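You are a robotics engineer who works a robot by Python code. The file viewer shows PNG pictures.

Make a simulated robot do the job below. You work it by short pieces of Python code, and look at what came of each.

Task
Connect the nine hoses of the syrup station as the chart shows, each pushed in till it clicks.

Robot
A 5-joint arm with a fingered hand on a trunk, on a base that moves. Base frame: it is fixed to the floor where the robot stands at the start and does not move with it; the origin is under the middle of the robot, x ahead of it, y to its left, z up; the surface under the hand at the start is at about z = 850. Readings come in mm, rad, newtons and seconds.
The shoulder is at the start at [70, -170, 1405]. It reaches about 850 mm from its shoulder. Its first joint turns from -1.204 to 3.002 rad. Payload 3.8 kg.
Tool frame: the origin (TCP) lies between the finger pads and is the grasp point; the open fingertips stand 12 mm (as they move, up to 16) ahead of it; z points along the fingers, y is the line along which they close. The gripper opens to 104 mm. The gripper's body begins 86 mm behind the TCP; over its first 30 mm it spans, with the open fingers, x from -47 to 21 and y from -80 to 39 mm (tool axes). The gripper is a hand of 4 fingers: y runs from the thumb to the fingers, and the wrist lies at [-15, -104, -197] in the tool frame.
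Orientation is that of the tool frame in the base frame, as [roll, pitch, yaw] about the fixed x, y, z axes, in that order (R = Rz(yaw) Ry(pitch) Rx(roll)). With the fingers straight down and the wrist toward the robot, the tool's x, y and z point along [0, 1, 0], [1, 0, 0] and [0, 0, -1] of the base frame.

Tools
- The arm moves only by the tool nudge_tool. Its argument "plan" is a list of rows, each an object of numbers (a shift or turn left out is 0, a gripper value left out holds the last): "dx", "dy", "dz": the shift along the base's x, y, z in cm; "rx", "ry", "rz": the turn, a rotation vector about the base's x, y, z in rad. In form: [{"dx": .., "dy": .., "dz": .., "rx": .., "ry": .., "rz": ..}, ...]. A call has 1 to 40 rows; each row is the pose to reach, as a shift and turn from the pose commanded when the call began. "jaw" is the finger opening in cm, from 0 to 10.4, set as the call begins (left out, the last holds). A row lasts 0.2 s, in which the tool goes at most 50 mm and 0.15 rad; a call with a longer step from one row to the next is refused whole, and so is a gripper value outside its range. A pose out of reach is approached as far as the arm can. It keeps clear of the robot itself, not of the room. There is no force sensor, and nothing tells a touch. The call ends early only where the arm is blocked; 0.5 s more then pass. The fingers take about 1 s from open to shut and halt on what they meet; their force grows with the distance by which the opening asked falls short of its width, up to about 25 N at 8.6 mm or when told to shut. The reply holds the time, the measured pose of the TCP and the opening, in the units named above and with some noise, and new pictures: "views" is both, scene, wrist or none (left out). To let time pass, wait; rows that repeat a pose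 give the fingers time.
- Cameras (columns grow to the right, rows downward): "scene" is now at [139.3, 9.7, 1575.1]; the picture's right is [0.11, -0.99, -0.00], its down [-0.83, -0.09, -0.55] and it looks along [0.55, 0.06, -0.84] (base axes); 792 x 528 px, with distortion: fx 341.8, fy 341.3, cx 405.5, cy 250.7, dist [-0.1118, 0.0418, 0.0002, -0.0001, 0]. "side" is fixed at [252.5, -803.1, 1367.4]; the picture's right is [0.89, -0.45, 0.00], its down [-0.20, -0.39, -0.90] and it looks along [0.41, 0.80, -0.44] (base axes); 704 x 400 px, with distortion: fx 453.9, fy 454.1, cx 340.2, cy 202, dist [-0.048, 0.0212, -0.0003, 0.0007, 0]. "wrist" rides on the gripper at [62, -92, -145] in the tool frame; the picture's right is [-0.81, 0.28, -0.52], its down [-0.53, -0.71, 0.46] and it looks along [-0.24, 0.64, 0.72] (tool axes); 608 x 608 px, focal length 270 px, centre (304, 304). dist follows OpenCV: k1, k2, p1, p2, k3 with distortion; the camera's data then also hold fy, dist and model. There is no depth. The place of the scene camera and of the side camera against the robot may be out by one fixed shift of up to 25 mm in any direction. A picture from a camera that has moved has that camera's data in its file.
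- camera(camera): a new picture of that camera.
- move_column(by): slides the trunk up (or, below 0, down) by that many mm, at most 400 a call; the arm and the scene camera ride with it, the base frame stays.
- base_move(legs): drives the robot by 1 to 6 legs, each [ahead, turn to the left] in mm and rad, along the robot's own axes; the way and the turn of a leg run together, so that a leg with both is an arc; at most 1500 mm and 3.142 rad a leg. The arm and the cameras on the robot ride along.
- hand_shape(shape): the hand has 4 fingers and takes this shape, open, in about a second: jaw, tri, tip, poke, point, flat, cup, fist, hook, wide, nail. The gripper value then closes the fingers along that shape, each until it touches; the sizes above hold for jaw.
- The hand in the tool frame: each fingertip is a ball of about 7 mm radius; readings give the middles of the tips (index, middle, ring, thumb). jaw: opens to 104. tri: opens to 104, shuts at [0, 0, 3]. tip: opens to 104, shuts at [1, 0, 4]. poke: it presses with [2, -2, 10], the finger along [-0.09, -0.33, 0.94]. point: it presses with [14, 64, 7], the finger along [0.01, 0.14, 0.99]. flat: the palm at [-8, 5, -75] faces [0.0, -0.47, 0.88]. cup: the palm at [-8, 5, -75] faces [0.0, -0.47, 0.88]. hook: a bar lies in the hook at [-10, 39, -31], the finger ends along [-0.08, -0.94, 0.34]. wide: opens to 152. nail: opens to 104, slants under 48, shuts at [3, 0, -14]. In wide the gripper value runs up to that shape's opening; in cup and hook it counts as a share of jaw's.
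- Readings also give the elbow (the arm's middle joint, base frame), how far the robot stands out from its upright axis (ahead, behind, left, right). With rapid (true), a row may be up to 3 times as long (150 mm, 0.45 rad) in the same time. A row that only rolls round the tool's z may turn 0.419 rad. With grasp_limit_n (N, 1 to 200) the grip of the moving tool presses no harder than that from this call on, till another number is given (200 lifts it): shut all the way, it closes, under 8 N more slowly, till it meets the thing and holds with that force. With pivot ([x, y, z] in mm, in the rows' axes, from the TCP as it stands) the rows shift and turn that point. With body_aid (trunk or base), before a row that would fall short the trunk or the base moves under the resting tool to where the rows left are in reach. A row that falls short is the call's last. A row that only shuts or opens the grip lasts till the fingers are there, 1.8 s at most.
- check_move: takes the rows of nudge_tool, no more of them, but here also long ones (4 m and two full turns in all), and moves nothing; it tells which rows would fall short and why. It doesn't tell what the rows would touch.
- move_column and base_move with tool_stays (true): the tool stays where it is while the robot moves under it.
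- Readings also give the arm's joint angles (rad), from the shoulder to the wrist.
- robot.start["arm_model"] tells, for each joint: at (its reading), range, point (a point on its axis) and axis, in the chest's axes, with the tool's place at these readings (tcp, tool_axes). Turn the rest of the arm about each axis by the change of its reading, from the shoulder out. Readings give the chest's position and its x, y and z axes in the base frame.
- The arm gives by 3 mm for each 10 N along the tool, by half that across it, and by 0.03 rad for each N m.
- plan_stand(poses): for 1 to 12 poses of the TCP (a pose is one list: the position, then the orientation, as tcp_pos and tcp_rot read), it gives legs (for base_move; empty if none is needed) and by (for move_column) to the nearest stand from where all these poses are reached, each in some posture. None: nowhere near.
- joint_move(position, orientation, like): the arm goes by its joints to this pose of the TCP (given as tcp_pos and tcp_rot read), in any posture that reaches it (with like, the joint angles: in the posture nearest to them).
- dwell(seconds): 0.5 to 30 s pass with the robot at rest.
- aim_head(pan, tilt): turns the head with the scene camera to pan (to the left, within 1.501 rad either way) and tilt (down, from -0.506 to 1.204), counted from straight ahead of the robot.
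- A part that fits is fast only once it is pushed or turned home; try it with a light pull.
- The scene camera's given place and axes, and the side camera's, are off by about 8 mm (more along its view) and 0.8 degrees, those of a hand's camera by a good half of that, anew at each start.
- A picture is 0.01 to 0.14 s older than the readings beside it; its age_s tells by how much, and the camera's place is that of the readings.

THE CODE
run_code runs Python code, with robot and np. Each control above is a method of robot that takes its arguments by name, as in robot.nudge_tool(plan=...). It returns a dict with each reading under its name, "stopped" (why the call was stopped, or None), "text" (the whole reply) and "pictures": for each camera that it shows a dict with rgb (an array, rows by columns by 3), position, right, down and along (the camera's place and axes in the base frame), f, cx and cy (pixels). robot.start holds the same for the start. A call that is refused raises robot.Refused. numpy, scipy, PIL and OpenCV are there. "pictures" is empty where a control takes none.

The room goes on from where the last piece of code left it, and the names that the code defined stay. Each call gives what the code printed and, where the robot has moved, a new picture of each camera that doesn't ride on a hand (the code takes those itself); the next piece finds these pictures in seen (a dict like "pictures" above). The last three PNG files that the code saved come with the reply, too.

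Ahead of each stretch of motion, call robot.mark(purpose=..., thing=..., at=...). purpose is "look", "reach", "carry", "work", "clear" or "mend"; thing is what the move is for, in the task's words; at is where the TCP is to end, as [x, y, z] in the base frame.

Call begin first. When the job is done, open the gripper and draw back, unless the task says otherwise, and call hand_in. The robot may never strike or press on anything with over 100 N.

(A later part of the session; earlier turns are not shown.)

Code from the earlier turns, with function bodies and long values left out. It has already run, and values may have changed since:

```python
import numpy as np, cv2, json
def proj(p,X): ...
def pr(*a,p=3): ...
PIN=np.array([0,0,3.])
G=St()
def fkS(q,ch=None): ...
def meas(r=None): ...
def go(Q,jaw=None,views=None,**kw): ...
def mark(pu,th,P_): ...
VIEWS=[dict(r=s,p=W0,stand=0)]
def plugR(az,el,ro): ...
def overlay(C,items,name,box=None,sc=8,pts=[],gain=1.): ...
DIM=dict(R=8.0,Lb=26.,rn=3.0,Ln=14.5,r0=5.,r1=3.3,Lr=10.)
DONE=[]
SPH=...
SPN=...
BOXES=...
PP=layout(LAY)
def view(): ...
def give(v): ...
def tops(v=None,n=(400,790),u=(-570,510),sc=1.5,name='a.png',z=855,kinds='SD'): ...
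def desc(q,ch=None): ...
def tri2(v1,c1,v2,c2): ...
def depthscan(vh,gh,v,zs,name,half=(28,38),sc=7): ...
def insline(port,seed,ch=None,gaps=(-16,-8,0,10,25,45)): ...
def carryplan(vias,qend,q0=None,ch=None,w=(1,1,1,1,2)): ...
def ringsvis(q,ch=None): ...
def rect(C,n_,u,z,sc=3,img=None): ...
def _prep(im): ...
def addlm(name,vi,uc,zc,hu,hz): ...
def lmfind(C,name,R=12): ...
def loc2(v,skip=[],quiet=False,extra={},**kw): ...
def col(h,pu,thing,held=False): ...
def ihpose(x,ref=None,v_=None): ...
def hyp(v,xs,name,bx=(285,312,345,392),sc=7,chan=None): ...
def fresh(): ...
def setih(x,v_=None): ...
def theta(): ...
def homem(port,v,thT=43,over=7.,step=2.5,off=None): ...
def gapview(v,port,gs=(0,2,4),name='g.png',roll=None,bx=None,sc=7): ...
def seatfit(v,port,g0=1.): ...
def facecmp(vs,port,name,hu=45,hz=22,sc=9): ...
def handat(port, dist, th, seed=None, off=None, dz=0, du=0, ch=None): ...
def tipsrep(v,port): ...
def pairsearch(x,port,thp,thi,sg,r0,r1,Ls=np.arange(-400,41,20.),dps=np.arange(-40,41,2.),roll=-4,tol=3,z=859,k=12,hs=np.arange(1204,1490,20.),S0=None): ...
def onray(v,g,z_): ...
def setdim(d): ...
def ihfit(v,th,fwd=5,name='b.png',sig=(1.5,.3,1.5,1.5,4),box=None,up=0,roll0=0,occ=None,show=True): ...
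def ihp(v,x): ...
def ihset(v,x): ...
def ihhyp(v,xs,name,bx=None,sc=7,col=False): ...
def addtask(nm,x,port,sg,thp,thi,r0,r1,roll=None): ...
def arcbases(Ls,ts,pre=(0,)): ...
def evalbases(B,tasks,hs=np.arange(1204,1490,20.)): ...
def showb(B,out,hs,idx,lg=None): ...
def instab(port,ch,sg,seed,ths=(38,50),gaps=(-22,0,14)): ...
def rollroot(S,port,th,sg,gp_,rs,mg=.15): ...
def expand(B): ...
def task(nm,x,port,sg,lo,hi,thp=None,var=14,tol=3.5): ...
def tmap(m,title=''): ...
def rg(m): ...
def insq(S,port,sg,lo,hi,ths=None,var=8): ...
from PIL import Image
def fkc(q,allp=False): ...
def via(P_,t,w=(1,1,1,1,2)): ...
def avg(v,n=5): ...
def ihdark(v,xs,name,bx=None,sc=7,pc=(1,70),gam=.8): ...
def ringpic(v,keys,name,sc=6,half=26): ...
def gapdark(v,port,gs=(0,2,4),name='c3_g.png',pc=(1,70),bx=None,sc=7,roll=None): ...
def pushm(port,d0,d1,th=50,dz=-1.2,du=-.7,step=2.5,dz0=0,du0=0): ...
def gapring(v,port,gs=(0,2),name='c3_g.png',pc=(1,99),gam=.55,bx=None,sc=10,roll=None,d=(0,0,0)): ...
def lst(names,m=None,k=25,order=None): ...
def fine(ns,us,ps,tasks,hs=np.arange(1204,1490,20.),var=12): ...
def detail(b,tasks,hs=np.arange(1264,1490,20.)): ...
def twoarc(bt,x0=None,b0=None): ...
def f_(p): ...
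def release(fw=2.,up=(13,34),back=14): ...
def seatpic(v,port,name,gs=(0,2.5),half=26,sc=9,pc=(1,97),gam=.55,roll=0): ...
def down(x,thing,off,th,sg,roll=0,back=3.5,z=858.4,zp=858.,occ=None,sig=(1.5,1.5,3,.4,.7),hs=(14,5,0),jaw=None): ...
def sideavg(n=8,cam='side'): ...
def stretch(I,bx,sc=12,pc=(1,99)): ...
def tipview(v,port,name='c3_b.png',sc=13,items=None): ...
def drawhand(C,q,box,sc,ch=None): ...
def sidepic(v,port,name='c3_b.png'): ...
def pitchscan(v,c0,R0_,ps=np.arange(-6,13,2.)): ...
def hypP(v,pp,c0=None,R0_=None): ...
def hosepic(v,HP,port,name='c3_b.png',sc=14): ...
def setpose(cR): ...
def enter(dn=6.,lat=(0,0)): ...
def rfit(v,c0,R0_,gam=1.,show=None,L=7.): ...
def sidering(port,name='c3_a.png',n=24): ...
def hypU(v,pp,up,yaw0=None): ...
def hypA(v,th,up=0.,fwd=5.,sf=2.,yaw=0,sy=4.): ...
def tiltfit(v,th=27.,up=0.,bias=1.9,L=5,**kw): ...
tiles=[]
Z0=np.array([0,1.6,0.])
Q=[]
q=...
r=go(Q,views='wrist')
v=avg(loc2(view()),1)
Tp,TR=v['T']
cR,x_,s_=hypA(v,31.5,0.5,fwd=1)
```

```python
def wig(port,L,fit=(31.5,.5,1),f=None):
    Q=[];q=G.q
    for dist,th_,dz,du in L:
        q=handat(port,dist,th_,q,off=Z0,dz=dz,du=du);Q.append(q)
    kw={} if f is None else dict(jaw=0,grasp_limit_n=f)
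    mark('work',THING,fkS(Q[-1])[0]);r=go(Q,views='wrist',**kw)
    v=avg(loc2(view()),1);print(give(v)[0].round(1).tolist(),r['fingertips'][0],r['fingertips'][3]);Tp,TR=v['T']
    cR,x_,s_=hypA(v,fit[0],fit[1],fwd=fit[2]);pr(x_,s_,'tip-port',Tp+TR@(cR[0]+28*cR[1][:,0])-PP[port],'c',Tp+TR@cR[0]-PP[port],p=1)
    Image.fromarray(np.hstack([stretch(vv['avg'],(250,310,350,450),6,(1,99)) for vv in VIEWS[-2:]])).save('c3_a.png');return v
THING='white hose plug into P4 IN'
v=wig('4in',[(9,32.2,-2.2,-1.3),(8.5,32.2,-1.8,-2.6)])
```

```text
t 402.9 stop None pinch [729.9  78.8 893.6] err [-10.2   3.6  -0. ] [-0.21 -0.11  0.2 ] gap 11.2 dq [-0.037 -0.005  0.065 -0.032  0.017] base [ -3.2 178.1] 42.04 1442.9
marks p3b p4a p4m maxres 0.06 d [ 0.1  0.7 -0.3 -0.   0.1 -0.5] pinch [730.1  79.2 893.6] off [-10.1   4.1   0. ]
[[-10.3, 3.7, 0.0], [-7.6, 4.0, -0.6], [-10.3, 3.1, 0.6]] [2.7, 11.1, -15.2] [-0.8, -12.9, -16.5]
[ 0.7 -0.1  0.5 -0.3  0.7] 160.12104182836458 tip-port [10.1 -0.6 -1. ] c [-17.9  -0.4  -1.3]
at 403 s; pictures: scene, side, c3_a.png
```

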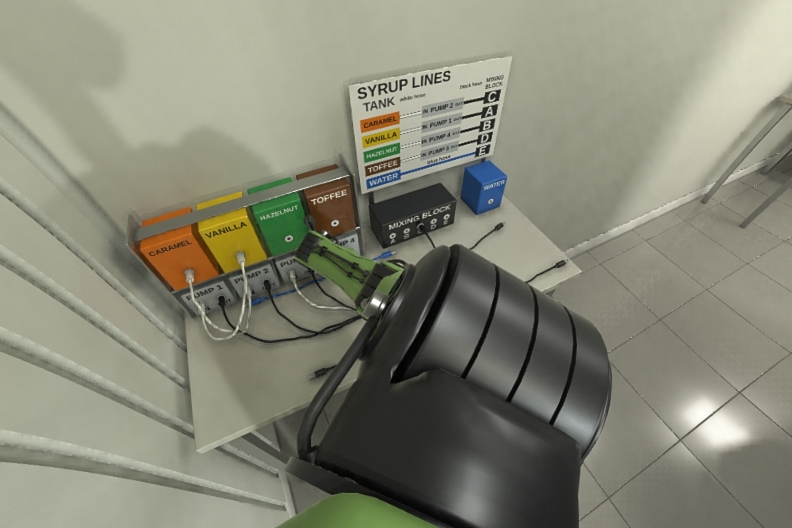

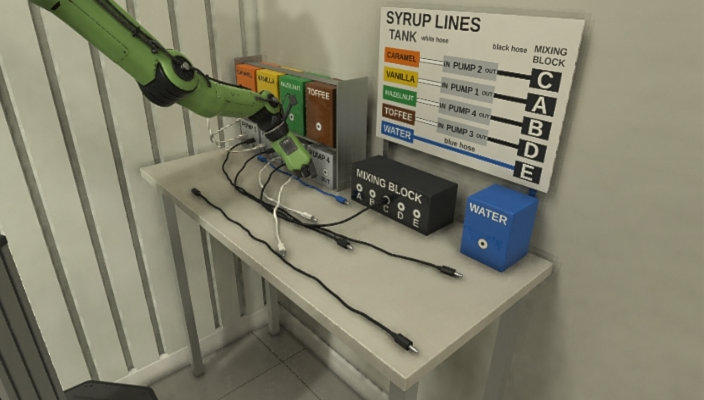

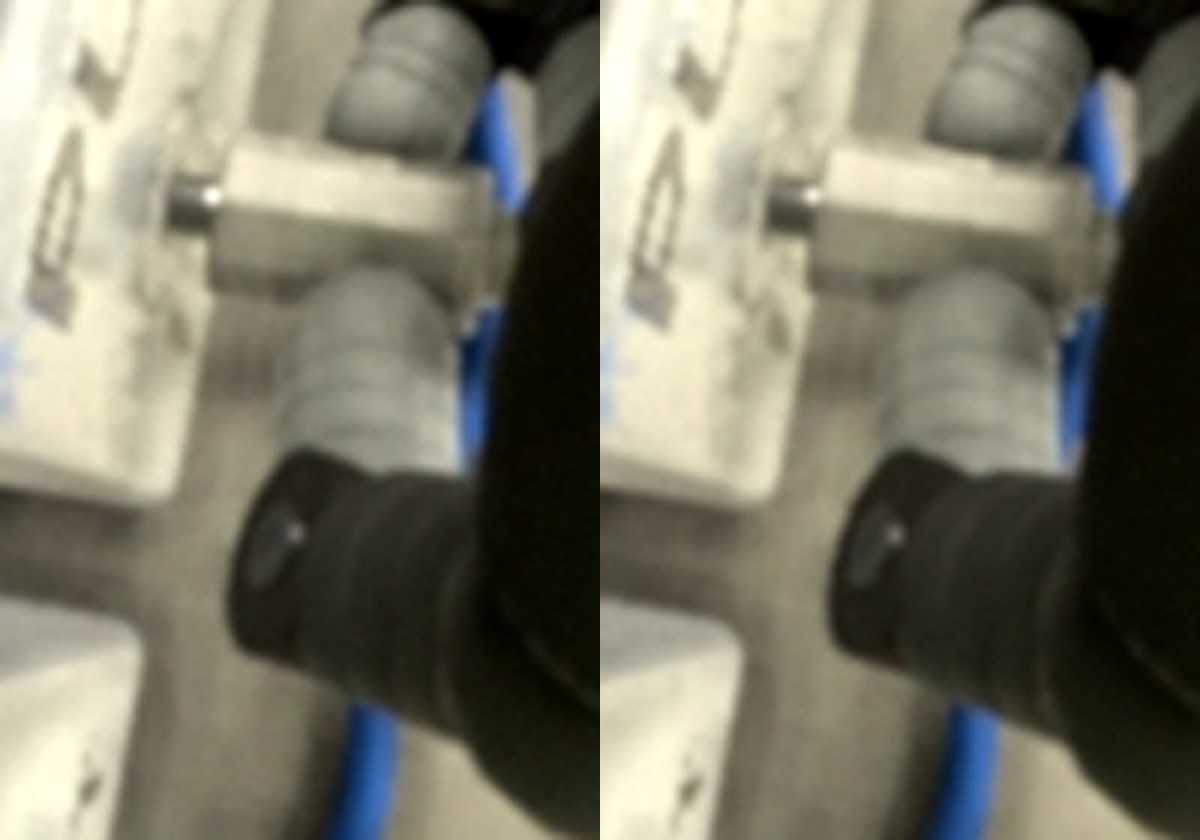

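```python
v=wig('4in',[(8.5,32.2,-1.6,0),(8.5,32.2,-1.4,1.5),(8.5,32.2,-1.2,3.)])
```

```text
t 403.7 stop None pinch [730.3  79.4 893.6] err [-9.9 -1.4 -0.6] [-0.54 -0.01 -0.01] gap 11.2 dq [-0.036 -0.001  0.055 -0.03   0.013] base [ -3.2 178.1] 42.04 1442.9
marks tof p4m maxres 0.07 d [ 0.2  0.9  0.2 -0.1  0.2  0.1] pinch [730.2  79.6 893.7] off [-10.   -1.1  -0.5]
[[-9.9, -1.3, -0.6], [-7.8, -0.4, -1.5], [-10.6, -2.8, -0.8]] [3.2, 11.5, -15.1] [-1.1, -12.4, -16.0]
[ 0.5 -0.2  0.5 -0.2  0.7] 166.9461919215909 tip-port [10.  -0.4 -1. ] c [-18.   -0.2  -1.3]
at 404 s; pictures: scene, side, c3_a.png
```

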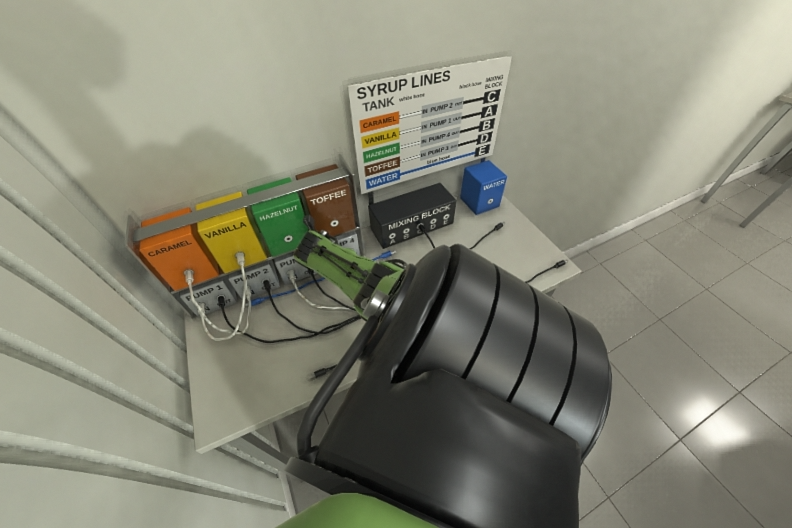

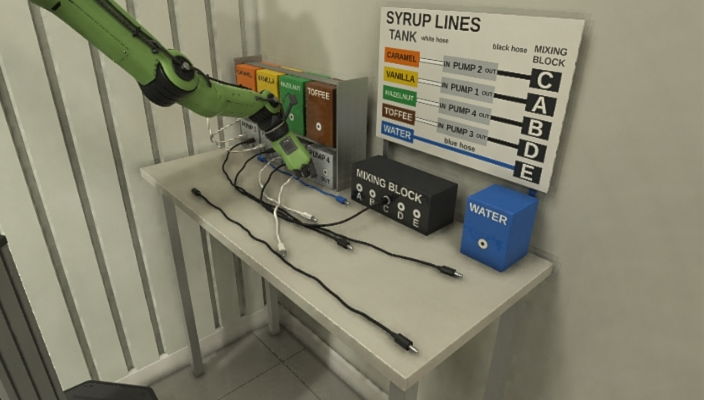

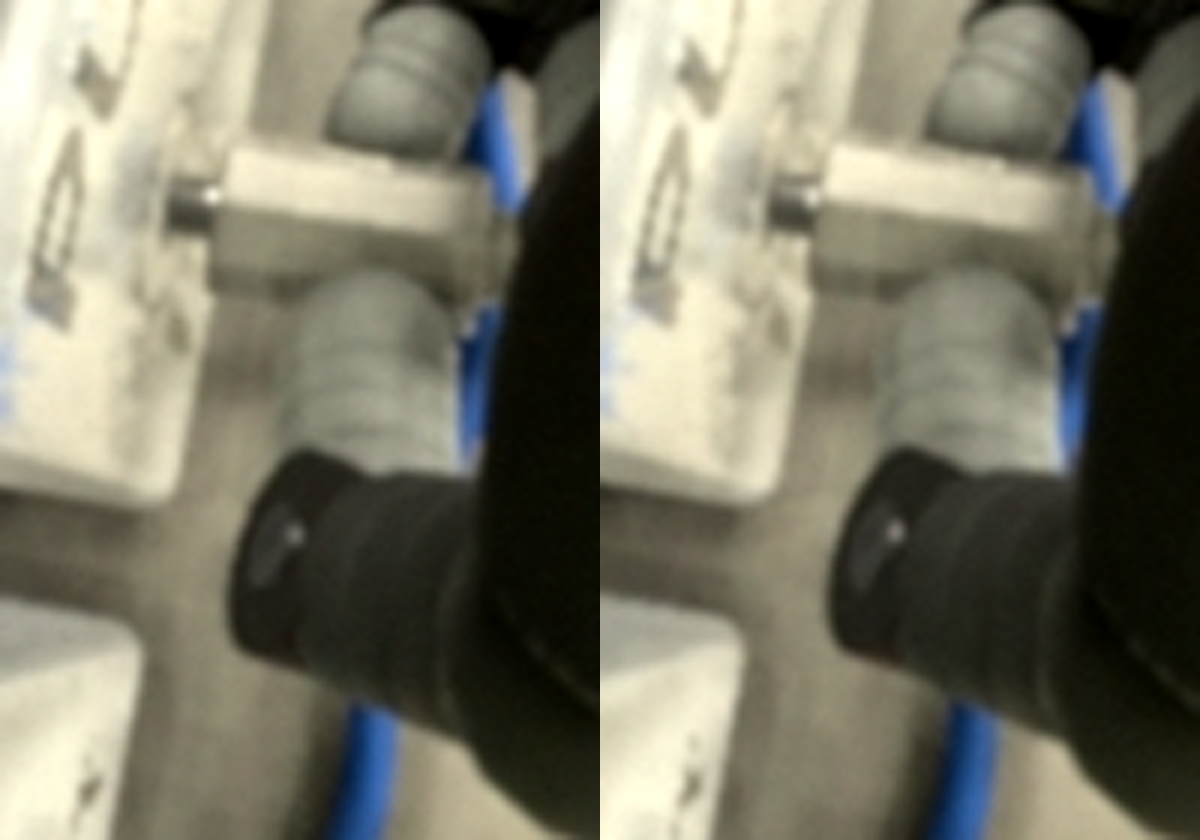

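```python
v=wig('4in',[(9.5,31.7,.3,1.2),(10,31.2,1.8,.5),(10,30.7,3.3,.5)])
```

```text
t 404.5 stop None pinch [730.4  78.7 896.1] err [-8.3  0.5 -2.6] [-0.1  -0.03  0.19] gap 10.4 dq [-0.031 -0.005  0.042 -0.017  0.014] base [ -3.2 178.1] 42.04 1442.9
marks tof maxres 0.0 d [ 0.4  0.4 -0.4 -0.2  0.3  0.1] pinch [730.1  79.  894.9] off [-8.6  0.8 -3.8]
[[-8.3, 0.5, -2.6], [-7.8, 1.3, -3.7], [-9.6, 0.3, -4.2]] [2.8, 12.4, -13.6] [-1.1, -12.4, -16.0]
[ 0.7 -0.1  0.5 -0.3  0.7] 164.4791830231509 tip-port [10.1 -0.6 -0.5] c [-17.9  -0.6  -0.1]
at 404 s; pictures: scene, side, c3_a.png
```

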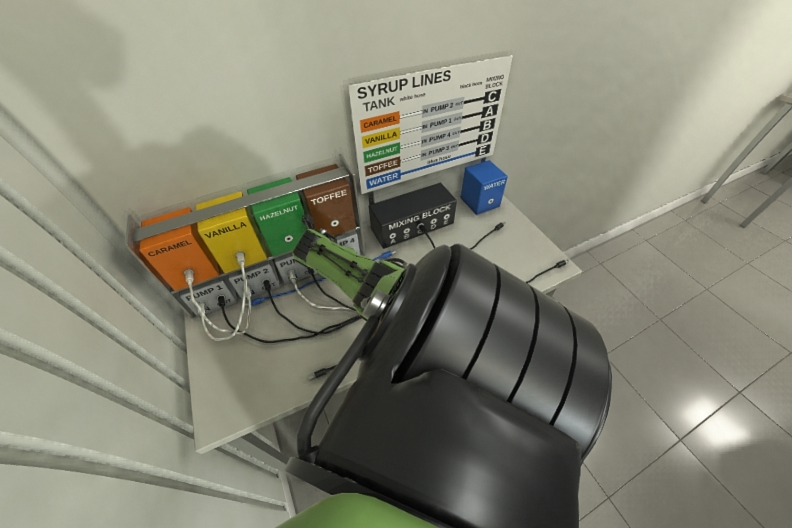

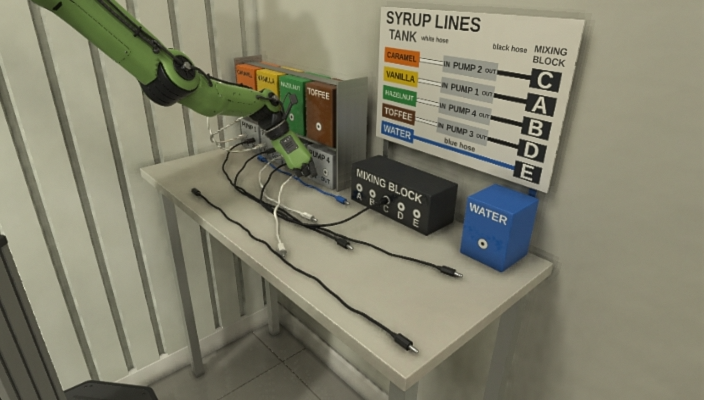

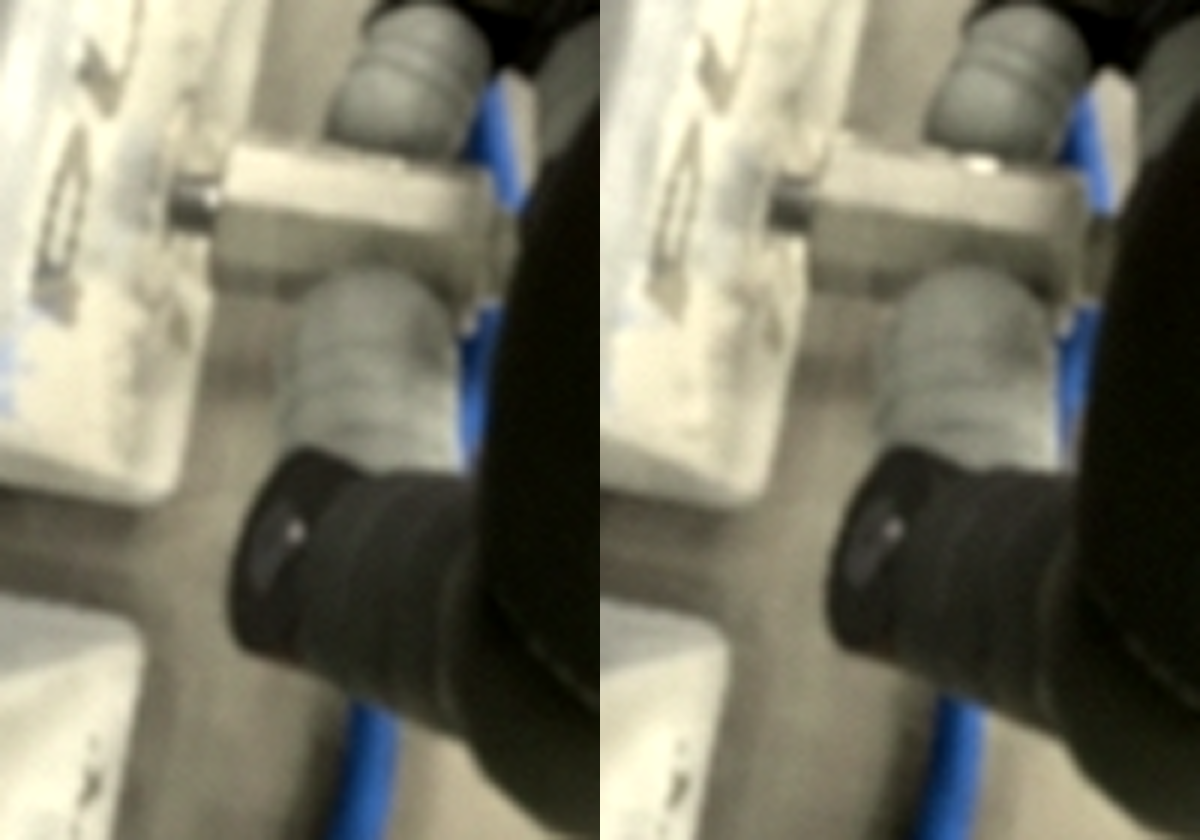

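```python
tiles=[]
for i,vv in enumerate(VIEWS[:150]):
    if 'T' not in vv or 'ch' not in vv: continue
    Tp,TR=vv['T'];P_=Tp+TR@PIN
    for k in DONE:
        d=P_-PP[k]
        if -30<d[0]<-5 and abs(d[1])<8 and abs(d[2])<8:
            pf,Rf=fkS(vv['q'],vv['ch']);pm,Rm=meas(vv['r'])
            pr(i,k,vv['r']['time_s'],'cmd',pf+Rf@PIN-PP[k],'give',pm+Rm@PIN-pf-Rf@PIN,'vis',d,'gap',vv['r']['finger_gap'],p=1)
            uv=proj(vv['C'],[PP[k]-[10,0,0]])[0].round().astype(int);im=stretch(vv.get('avg',vv['C']['rgb']),(uv[0]-30,uv[1]-30,uv[0]+30,uv[1]+30),4).copy();cv2.putText(im,f'{i} {k}',(5,20),0,.6,(255,0,0),2);tiles.append(im)
while len(tiles)%8: tiles.append(tiles[0]*0)
Image.fromarray(np.vstack([np.hstack(tiles[i:i+8]) for i in range(0,len(tiles),8)])).save('c3_a.png')
```

```text
18 2out 61.4 cmd [-23.2  -1.4   0.5] give [-2.1  1.   0.7] vis [-25.9  -1.3   0.4] gap 7.8
19 2out 64.3 cmd [-7.7 -0.4  1.5] give [-5.2  0.4 -0.4] vis [-13.   -0.4   0.6] gap 7.8
20 2out 65.2 cmd [-14.7  -0.4   1.5] give [ 0.3  0.5 -1.7] vis [-14.6   0.2  -0.3] gap 7.8
21 2out 65.9 cmd [-19.2  -0.4   1.5] give [ 4.1  0.9 -1.3] vis [-15.5   0.3  -0.1] gap 7.3
32 1in 97.4 cmd [-24.1  -0.7  -1.9] give [-2.1  0.9  0.9] vis [-26.4   0.   -1.7] gap 9.0
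33 1in 98.9 cmd [-9.5 -0.4 -0.1] give [-6.4  0.7 -0.4] vis [-16.3   0.3  -0.6] gap 7.9
34 1in 100.2 cmd [-6.5 -0.4 -0.1] give [-8.   0.6  0. ] vis [-14.8  -0.2  -1.2] gap 7.6
35 1in 101.3 cmd [-5.5  0.2  1.4] give [-8.4  0.3 -1.2] vis [-14.2   0.6  -0.5] gap 7.6
36 1in 102.4 cmd [-5.5 -0.5 -1.8] give [-8.4  0.9  2.4] vis [-14.2   0.1  -0.4] gap 7.6
37 1in 103.3 cmd [-2.  -0.5 -1. ] give [-9.2  1.1  0.2] vis [-11.7  -0.2  -1.5] gap 7.9
38 1in 104.0 cmd [ 0.6 -0.5 -1.2] give [-10.9  -0.    1.1] vis [-10.5  -1.   -1.3] gap 7.9
39 1in 105.1 cmd [-16.4  -0.5  -1.2] give [ 4.8 -0.1 -0. ] vis [-12.6  -0.   -1.4] gap 6.6
44 1out 116.9 cmd [-27.1  -0.1   0. ] give [-2.4  0.9 -0.4] vis [-28.8   0.1  -0.6] gap 8.6
45 1out 118.9 cmd [-8.4  0.2  1.1] give [-7.   0.1 -1.8] vis [-15.   -0.1  -0.6] gap 8.0
46 1out 119.9 cmd [-20.8   0.2   0.2] give [ 2.5  0.4 -0.3] vis [-18.   -0.   -0.6] gap 6.8
54 2in 144.9 cmd [-25.   -0.8  -3. ] give [-3.9  1.   2.4] vis [-29.3   0.2  -0.9] gap 12.1
55 2in 151.0 cmd [-23.    0.4  -1.3] give [-4.7  1.   1.4] vis [-27.9   1.2   0.2] gap 11.8
61 2in 162.5 cmd [-23.7   0.6  -2.3] give [-6.   2.9  1. ] vis [-28.1   2.8  -1.5] gap 8.7
71 2in 179.8 cmd [-22.1  -0.8  -0.8] give [-5.9  0.9  1.2] vis [-27.5   0.1   0.8] gap 8.5
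72 2in 181.3 cmd [-8.2 -0.8  0.1] give [-10.1   0.5   1.9] vis [-18.4   0.2   1.7] gap 9.1
73 2in 182.4 cmd [-21.9  -0.8   0.1] give [1.3 2.5 1.9] vis [-21.3   0.2   1.7] gap 8.1
89 car 220.3 cmd [-26.6  -2.8  -5.8] give [-2.1  1.7  1.5] vis [-28.7  -0.5  -4.3] gap 10.5
90 car 222.2 cmd [-9.3 -2.4 -2.3] give [-7.1  1.2  1.1] vis [-15.   -0.5  -0.9] gap 11.0
91 car 223.1 cmd [-5.8 -2.4  2.2] give [-9.5  2.1 -2.7] vis [-14.    1.6  -0.5] gap 9.3
96 car 228.9 cmd [-18.2  -2.7  -0.6] give [-3.3  1.5 -0.3] vis [-20.7  -0.2  -0.3] gap 23.6
97 car 231.2 cmd [-21.1  -2.8   0. ] give [-4.   2.   0.4] vis [-24.   -0.2   1.2] gap 10.5
98 car 232.6 cmd [-9.1 -3.2 -1.8] give [-9.7  3.   2.4] vis [-17.6   1.    1. ] gap 9.9
99 car 233.7 cmd [-20.6  -2.8   0.5] give [-0.9  1.1 -0.5] vis [-20.5  -0.9   0.5] gap 8.2
106 van 254.9 cmd [-25.8  -4.8  -3.1] give [-4.6  3.7  0.4] vis [-29.   -0.7  -2.9] gap 10.2
107 van 256.2 cmd [-15.2  -4.1  -0.9] give [-7.4  3.1  0.1] vis [-21.1  -0.4  -0.7] gap 10.5
108 van 257.5 cmd [-3.6 -5.2 -2. ] give [-10.6   5.    0.7] vis [-13.6   0.2  -0.9] gap 11.1
109 van 258.5 cmd [-16.8  -3.9  -0.7] give [-1.4  0.3 -0. ] vis [-16.4  -2.4  -0.5] gap 9.2
116 C 282.0 cmd [-16.1  -0.2   0.7] give [-5.3 -0.2  0.4] vis [-20.9   0.7   1. ] gap 11.4
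117 C 283.5 cmd [-4.6 -1.1 -0.5] give [-8.4  1.1  0.6] vis [-13.2   1.4   1.2] gap 12.3
118 C 284.3 cmd [-19.6  -1.1   0.2] give [3.  1.7 0.1] vis [-17.5   0.8   1. ] gap 10.4
127 3in 313.2 cmd [-25.4  -0.9   0.6] give [-3.5  2.5  0.5] vis [-29.    0.8   1. ] gap 9.4
128 3in 315.7 cmd [-5.1 -1.8  0.8] give [-9.4  0.2  0.7] vis [-14.7  -1.6   0.5] gap 8.8
129 3in 316.5 cmd [-19.6  -1.2   0.8] give [ 2.1  0.2 -0.3] vis [-18.2  -0.7   0.1] gap 7.6
137 3out 338.6 cmd [-25.2  -2.8  -0.2] give [-2.3  2.3  0.6] vis [-28.1  -1.2   0. ] gap 9.1
138 3out 341.2 cmd [-4.9 -1.9  1.2] give [-8.4  1.8 -1. ] vis [-13.7  -1.3  -0.5] gap 8.7
139 3out 342.3 cmd [-19.4  -1.6   1.2] give [ 2.3  0.9 -0.4] vis [-17.4  -0.4   0.9] gap 7.4
at 404 s; pictures: c3_a.png
```

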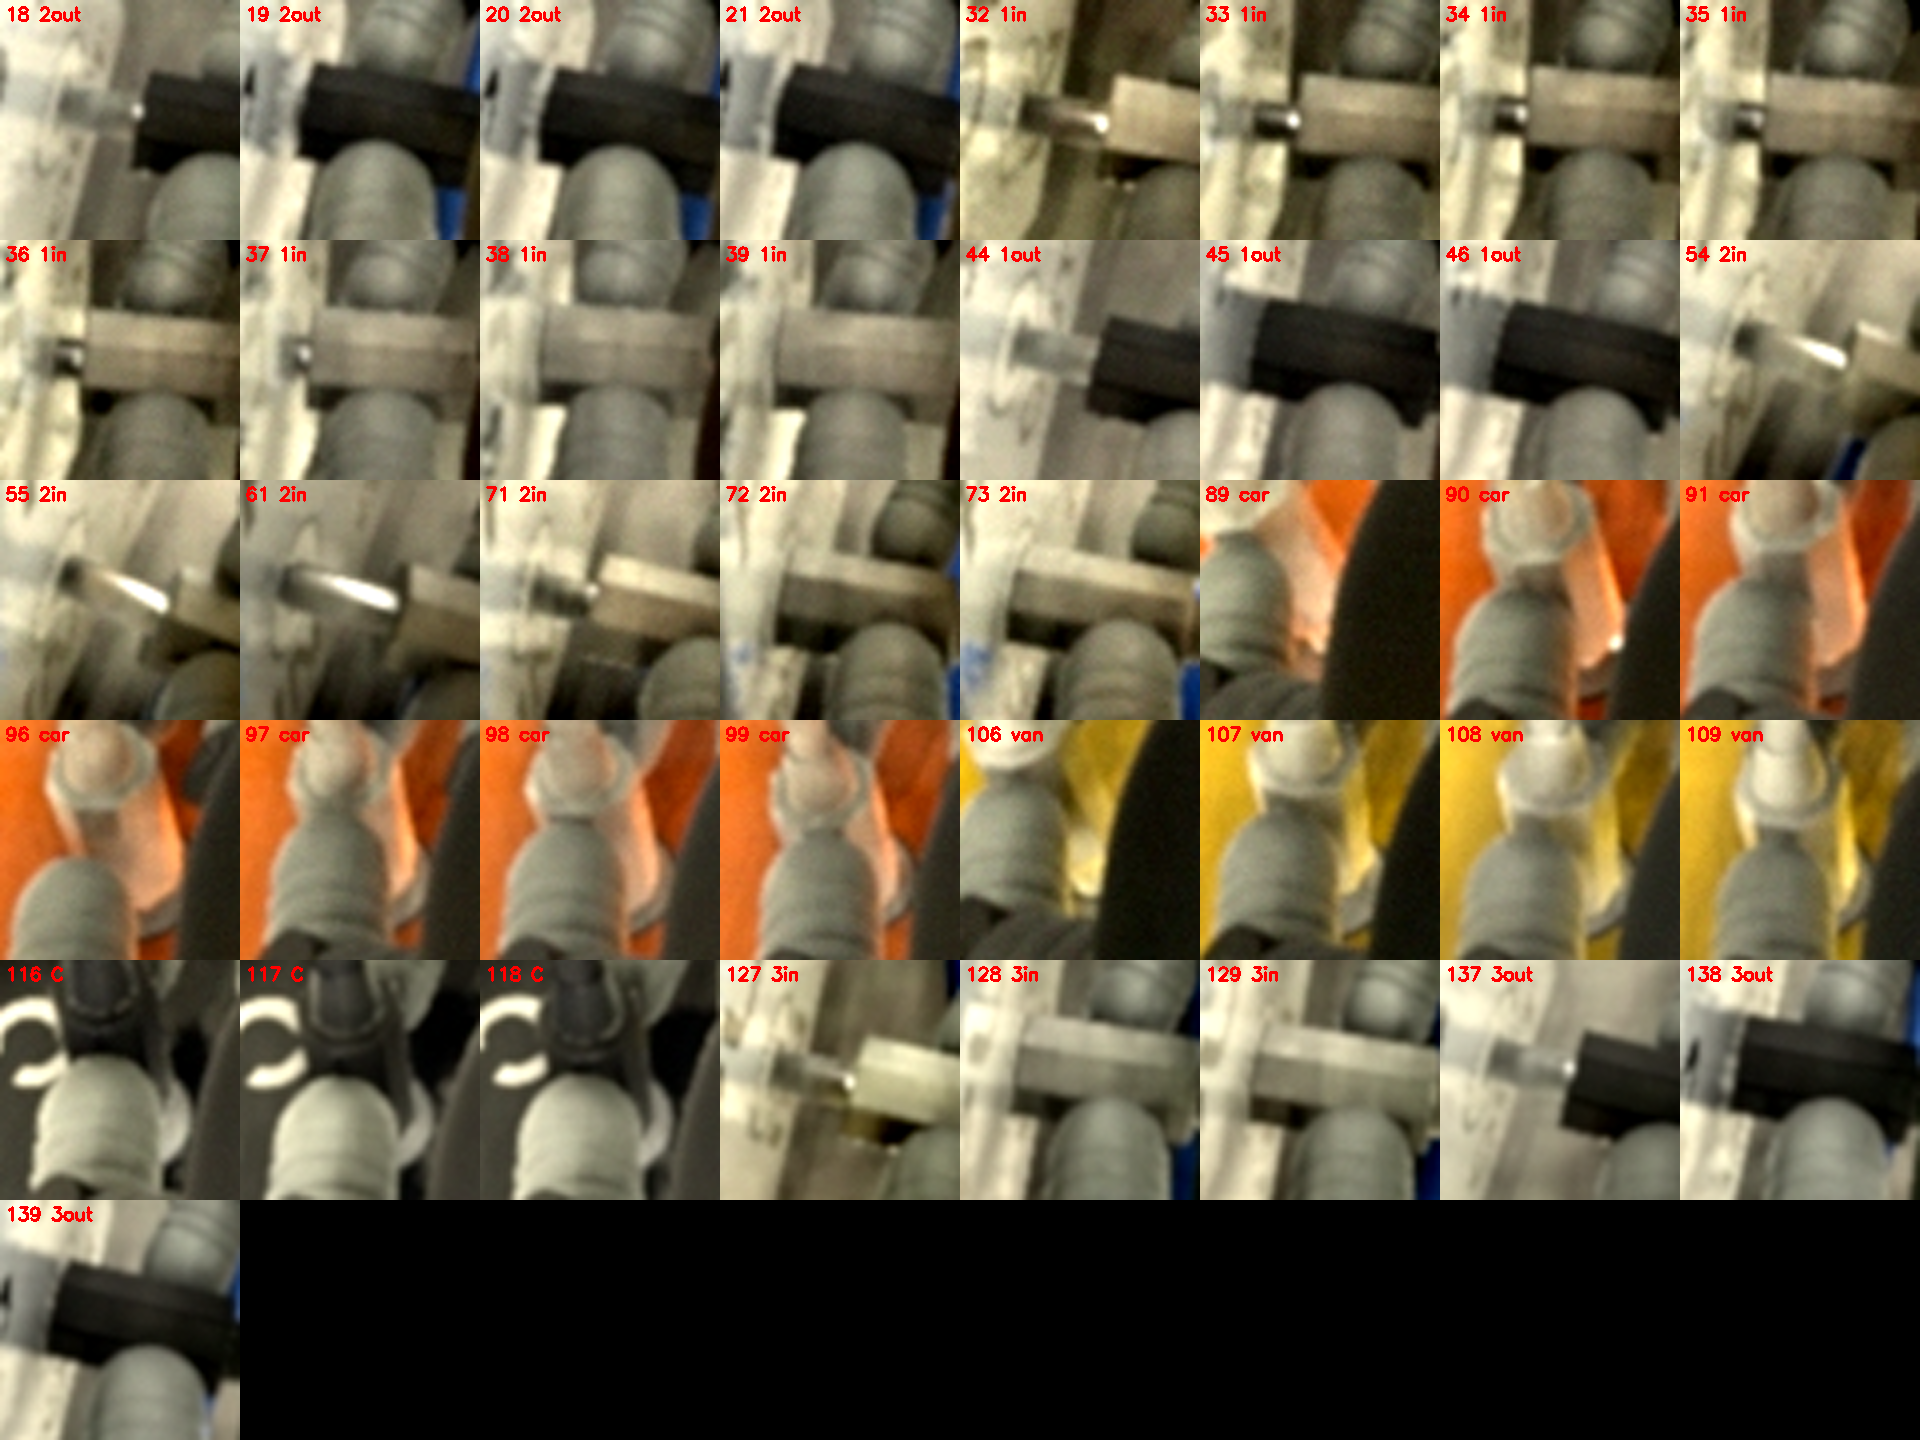

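```python
print(DIM)
q1=handat('4in',16.5,30.7,G.q,off=Z0,dz=-.5,du=0)
q2=handat('4in',18,30.5,q1,off=Z0,dz=0,du=0);q3=handat('4in',27,30,q2,off=Z0,dz=0,du=0);q4=handat('4in',34.8,30,q3,off=Z0,dz=0,du=0)
mark('mend','white hose plug at P4 IN',fkS(q4)[0]);r=go([q1]);r=go([q1,q2,q3,q4],jaw=2.1,grasp_limit_n=23,views='wrist')
v=avg(loc2(view()),3);print(give(v)[0].round(1).tolist(),r['fingertips'][0],r['fingertips'][3]);Tp,TR=v['T']
pr('tips-port',[(Tp+TR@np.array(r['fingertips'][i])-PP['4in']).round(1) for i in (0,3)])
im=overlay(dict(v['C']),[(PP['4in']-[17.9,0,0],plugR(0,0,.35))],None,box=(225,300,345,420),sc=7);Image.fromarray(im).save('c3_a.png')
```

```text
{'R': 8.0, 'Lb': 25.5, 'rn': 3.1, 'Ln': 15.8, 'r0': 5.2, 'r1': 3.45, 'Lr': 10.0}
t 405.1 stop None pinch [728.6  79.7 894.9] err [-3.6  2.  -0. ] [-0.19 -0.03  0.14] gap 10.1 dq [-0.018 -0.     0.034 -0.019  0.007] base [ -3.2 178.1] 42.04 1442.9
t 406.9 stop None pinch [710.8  80.  895.6] err [-3.   2.3  0.2] [-0.07 -0.18  0.38] gap 21.9 dq [-0.018 -0.001  0.034 -0.012  0.004] base [ -3.2 178.1] 42.04 1442.9
marks 4out p3b p4a p4b p4m maxres 0.24 d [ 0.5  0.1 -0.5  0.6 -1.5  0.8] pinch [710.3  79.4 895.4] off [-3.6  1.7  0. ]
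[[-3.1, 2.2, 0.2], [-3.2, 2.5, 1.2], [-5.1, 0.8, 0.8]] [2.0, 18.4, -14.2] [3.2, -19.4, -15.4]
tips-port [array([-41. , -18. ,  -6.9]), array([-37.1,  16.9,   7.2])]
at 407 s; pictures: scene, side, c3_a.png
```

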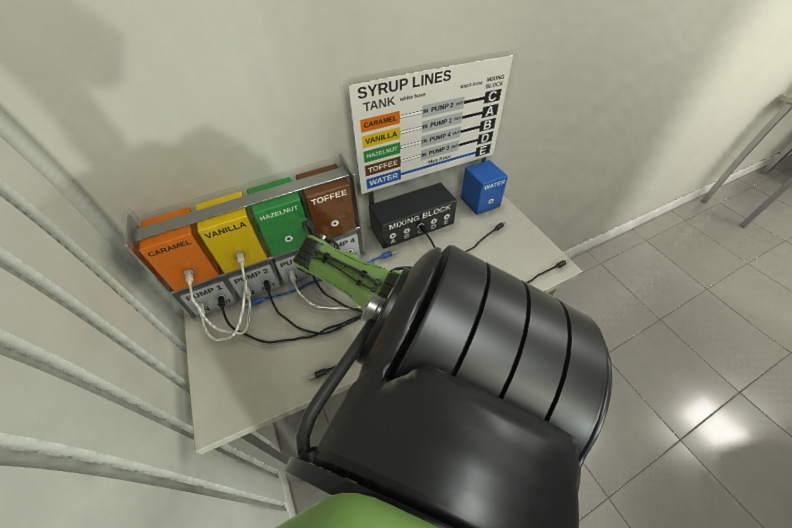

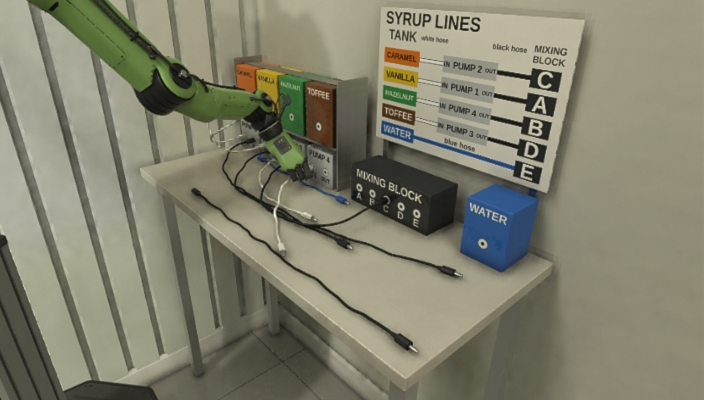

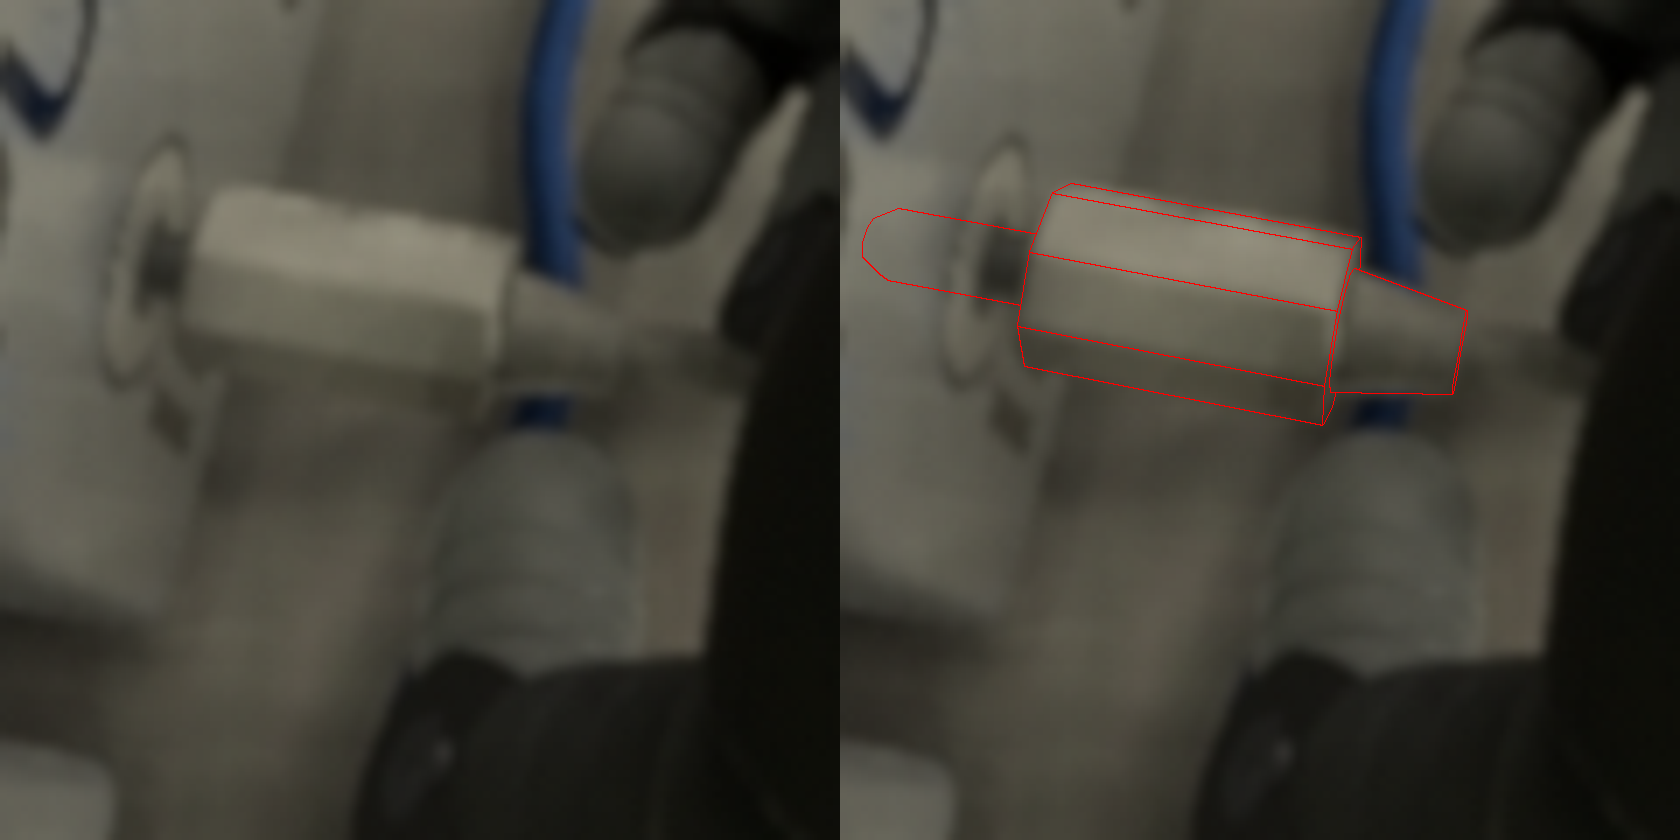

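```python
def wig(port,L,f=None,gs=(0,2.5,5),roll=.35):
    Q=[];q=G.q
    for dist,th_,dz,du in L:
        q=handat(port,dist,th_,q,off=Z0,dz=dz,du=du);Q.append(q)
    kw={} if f is None else dict(jaw=0,grasp_limit_n=f)
    mark('work',THING,fkS(Q[-1])[0]);r=go(Q,views='wrist',**kw)
    v=avg(loc2(view()),2);print(give(v)[0].round(1).tolist(),r['fingertips'][0],r['fingertips'][3]);Tp,TR=v['T']
    pr('tips-port',[(Tp+TR@np.array(r['fingertips'][i])-PP[port]).round(1) for i in (0,3)])
    gapview(v,port,gs,'c3_a.png',roll=roll,bx=(235,315,335,405),sc=5);return v
mark('work',THING,fkS(G.q)[0]);r=go([G.q]*2,jaw=0,grasp_limit_n=14);print(r['fingertips'])
v=wig('4in',[(32,30,0,0),(29,30,-.2,0),(26,30,-.4,0),(23,30,-.6,0),(20.5,30,-.8,0)],f=25)
```

```text
t 408.6 stop None pinch [709.9  79.2 895.1] err [-4.   1.5 -0.3] [-0.   -0.14  0.35] gap 2.8 dq [-0.017 -0.001  0.03  -0.011  0.004] base [ -3.2 178.1] 42.04 1442.9
[[4.0, 6.1, -14.3], [-9.3, -4.2, -53.7], [-25.4, -7.0, -61.7], [2.9, -11.2, -15.8]]
t 410.2 stop None pinch [715.2  78.2 893.2] err [-13.    0.4  -1.4] [-0.47  0.27  0.17] gap 2.0 dq [-0.04  -0.003  0.058 -0.031  0.013] base [ -3.2 178.1] 42.04 1442.9
marks p3b p4a p4b p4m maxres 0.08 d [ 1.   0.  -0.1  0.3  0.2 -0.3] pinch [715.5  78.1 892.9] off [-12.7   0.4  -1.6]
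[[-13.0, 0.5, -1.4], [-10.0, 0.2, -2.5], [-14.4, 0.2, -1.7]] [4.0, 6.1, -14.3] [1.1, -10.1, -15.8]
tips-port [array([-33.1,  -8.3,  -4.3]), array([-34.7,   7.3,   1.1])]
at 410 s; pictures: scene, side, c3_a.png
```

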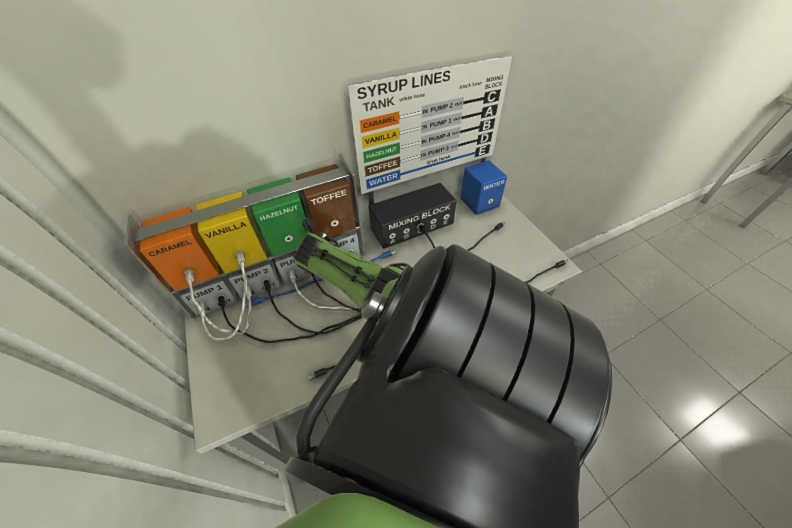

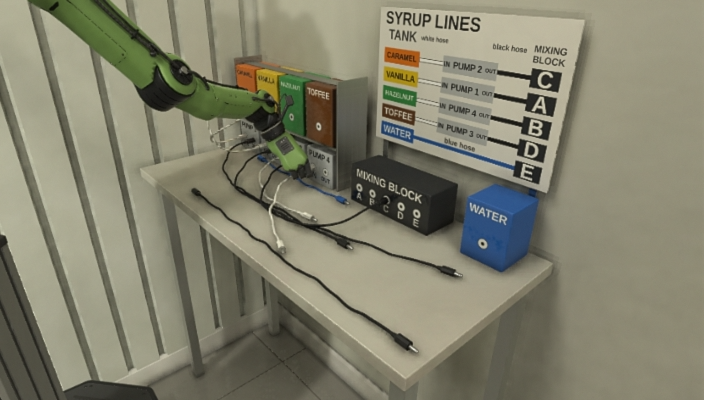

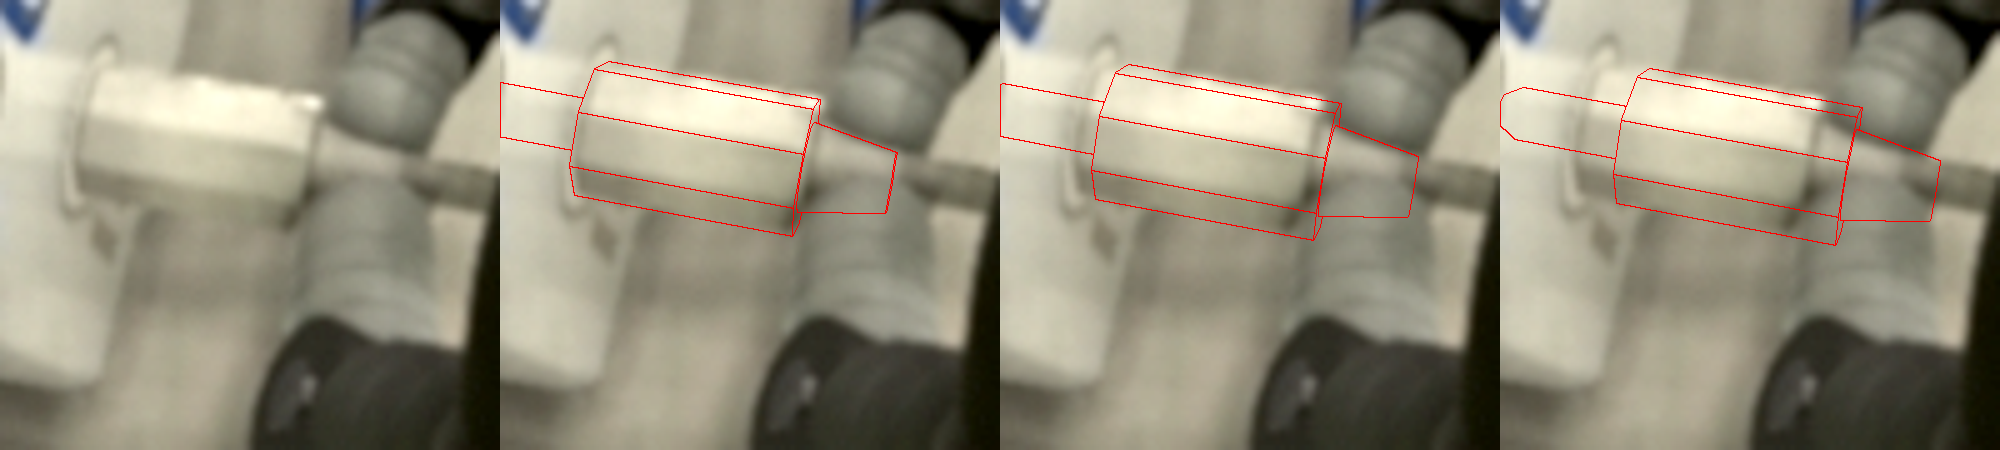

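```python
THING='white hose plug in P4 IN, light pull'
v=wig('4in',[(26,30,-.8,0),(31.5,30,-.8,0),(36.5,30,-.8,0)],f=18)
```

```text
t 411.1 stop None pinch [713.6  78.9 894.6] err [ 1.4  1.1 -0. ] [ 0.07 -0.1   0.15] gap 0.2 dq [-0.004  0.002  0.015 -0.007  0.   ] base [ -3.2 178.1] 42.04 1442.9
marks 4out p3b p4a p4b p4m maxres 0.26 d [ 0.8  0.1 -0.4  0.3 -1.2  1.1] pinch [713.6  79.1 894.5] off [ 1.4  1.4 -0.1]
[[1.4, 1.1, -0.0], [0.7, 1.1, 2.8], [-0.2, 1.4, 0.7]] [4.6, 5.9, -12.8] [2.0, -10.8, -15.6]
tips-port [array([-33.6,  -6.9,  -3.7]), array([-35.7,   8.8,   3.1])]
at 411 s; pictures: scene, side, c3_a.png
```

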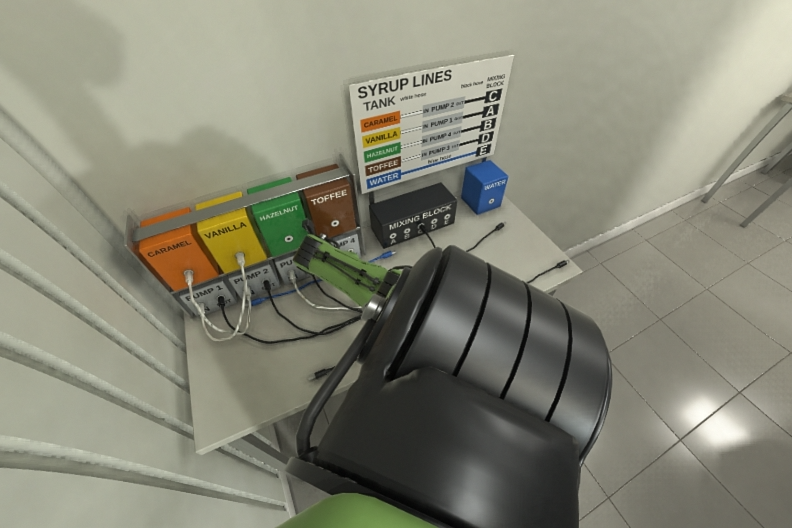

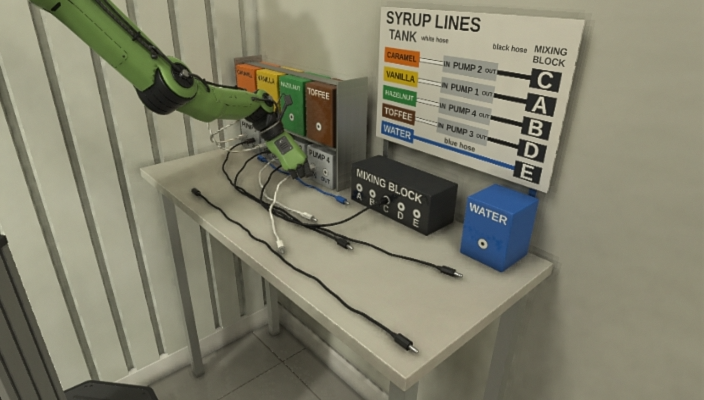

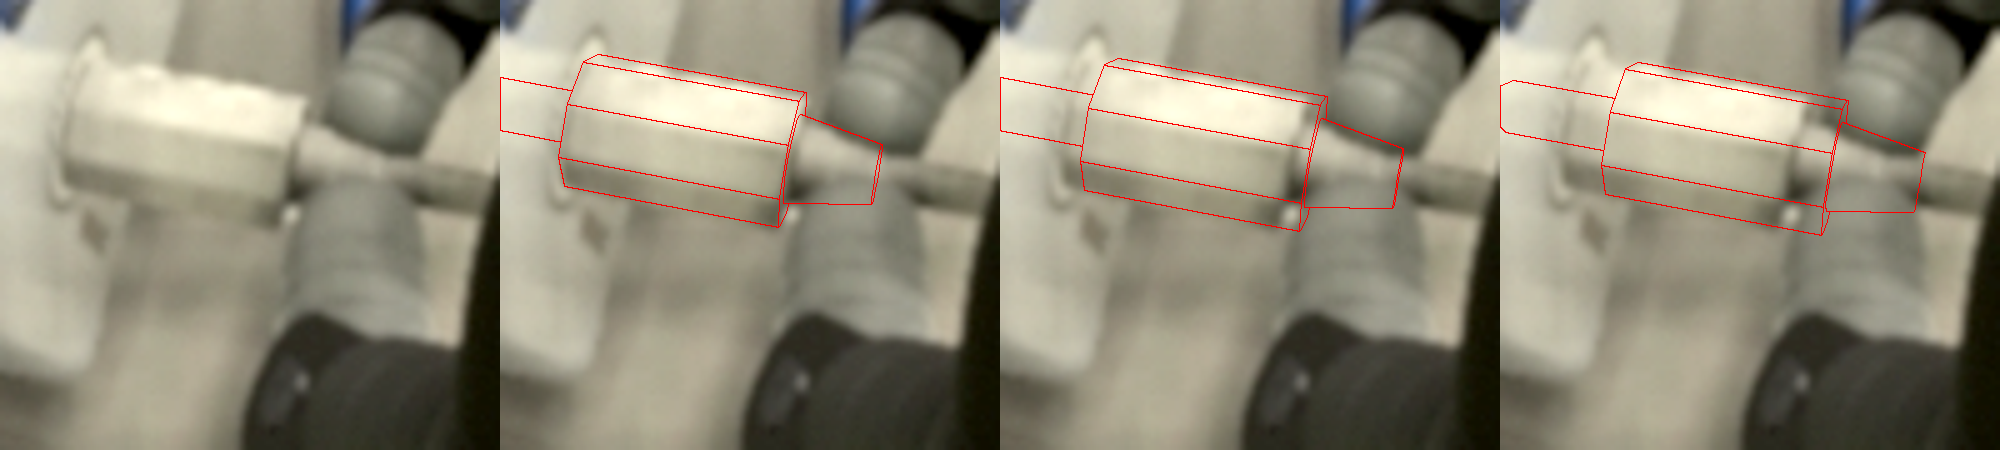

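```python
DONE.append('4in')
print(BOXES); print([(n_,s_) for n_,s_ in zip(SPN,SPH.tolist())])
tops(None,name='c3_a.png',kinds='SD')
```

```text
{'table': ((412, -557, 820), (900, 497, 850)), 'rack': ((748.8, -15, 850), (900, 482, 1165)), 'block': ((748.8, -326, 850), (850, -68, 950)), 'water': ((748.8, -510, 850), (850, -404, 1000)), 'back': ((850, -2000, 0), (1000, 2000, 2500)), 'left': ((-2000, 526, 0), (2000, 700, 2500))}
[('itip', [3.5, 12.0, -14.0, 7.0]), ('idip', [3.2, 27.0, -20.0, 7.5]), ('imid', [5.0, 36.0, -32.0, 8.0]), ('ipip', [7.0, 44.0, -46.0, 9.0]), ('imcp', [8.0, 22.0, -85.0, 14.0]), ('mpip', [-11.0, 33.0, -33.0, 8.0]), ('mdip', [-10.0, 10.0, -32.0, 8.0]), ('rpip', [-30.0, 31.0, -37.0, 8.0]), ('rdip', [-28.0, 8.0, -38.0, 8.0]), ('rmcp', [-33.0, 22.0, -82.0, 14.0]), ('ttip', [2.0, -14.0, -15.0, 7.7]), ('tip2', [2.5, -36.0, -18.0, 9.0]), ('tmid', [0.0, -44.0, -55.0, 13.0]), ('tbase', [2.0, -38.0, -90.0, 18.0]), ('palm', [-12.0, -20.0, -115.0, 36.0]), ('palm2', [-15.0, -60.0, -145.0, 42.0]), ('wrist', [-15.0, -104.0, -197.0, 55.0]), ('cam', [65.0, -100.0, -152.0, 16.0])]
at 411 s; pictures: c3_a.png
```

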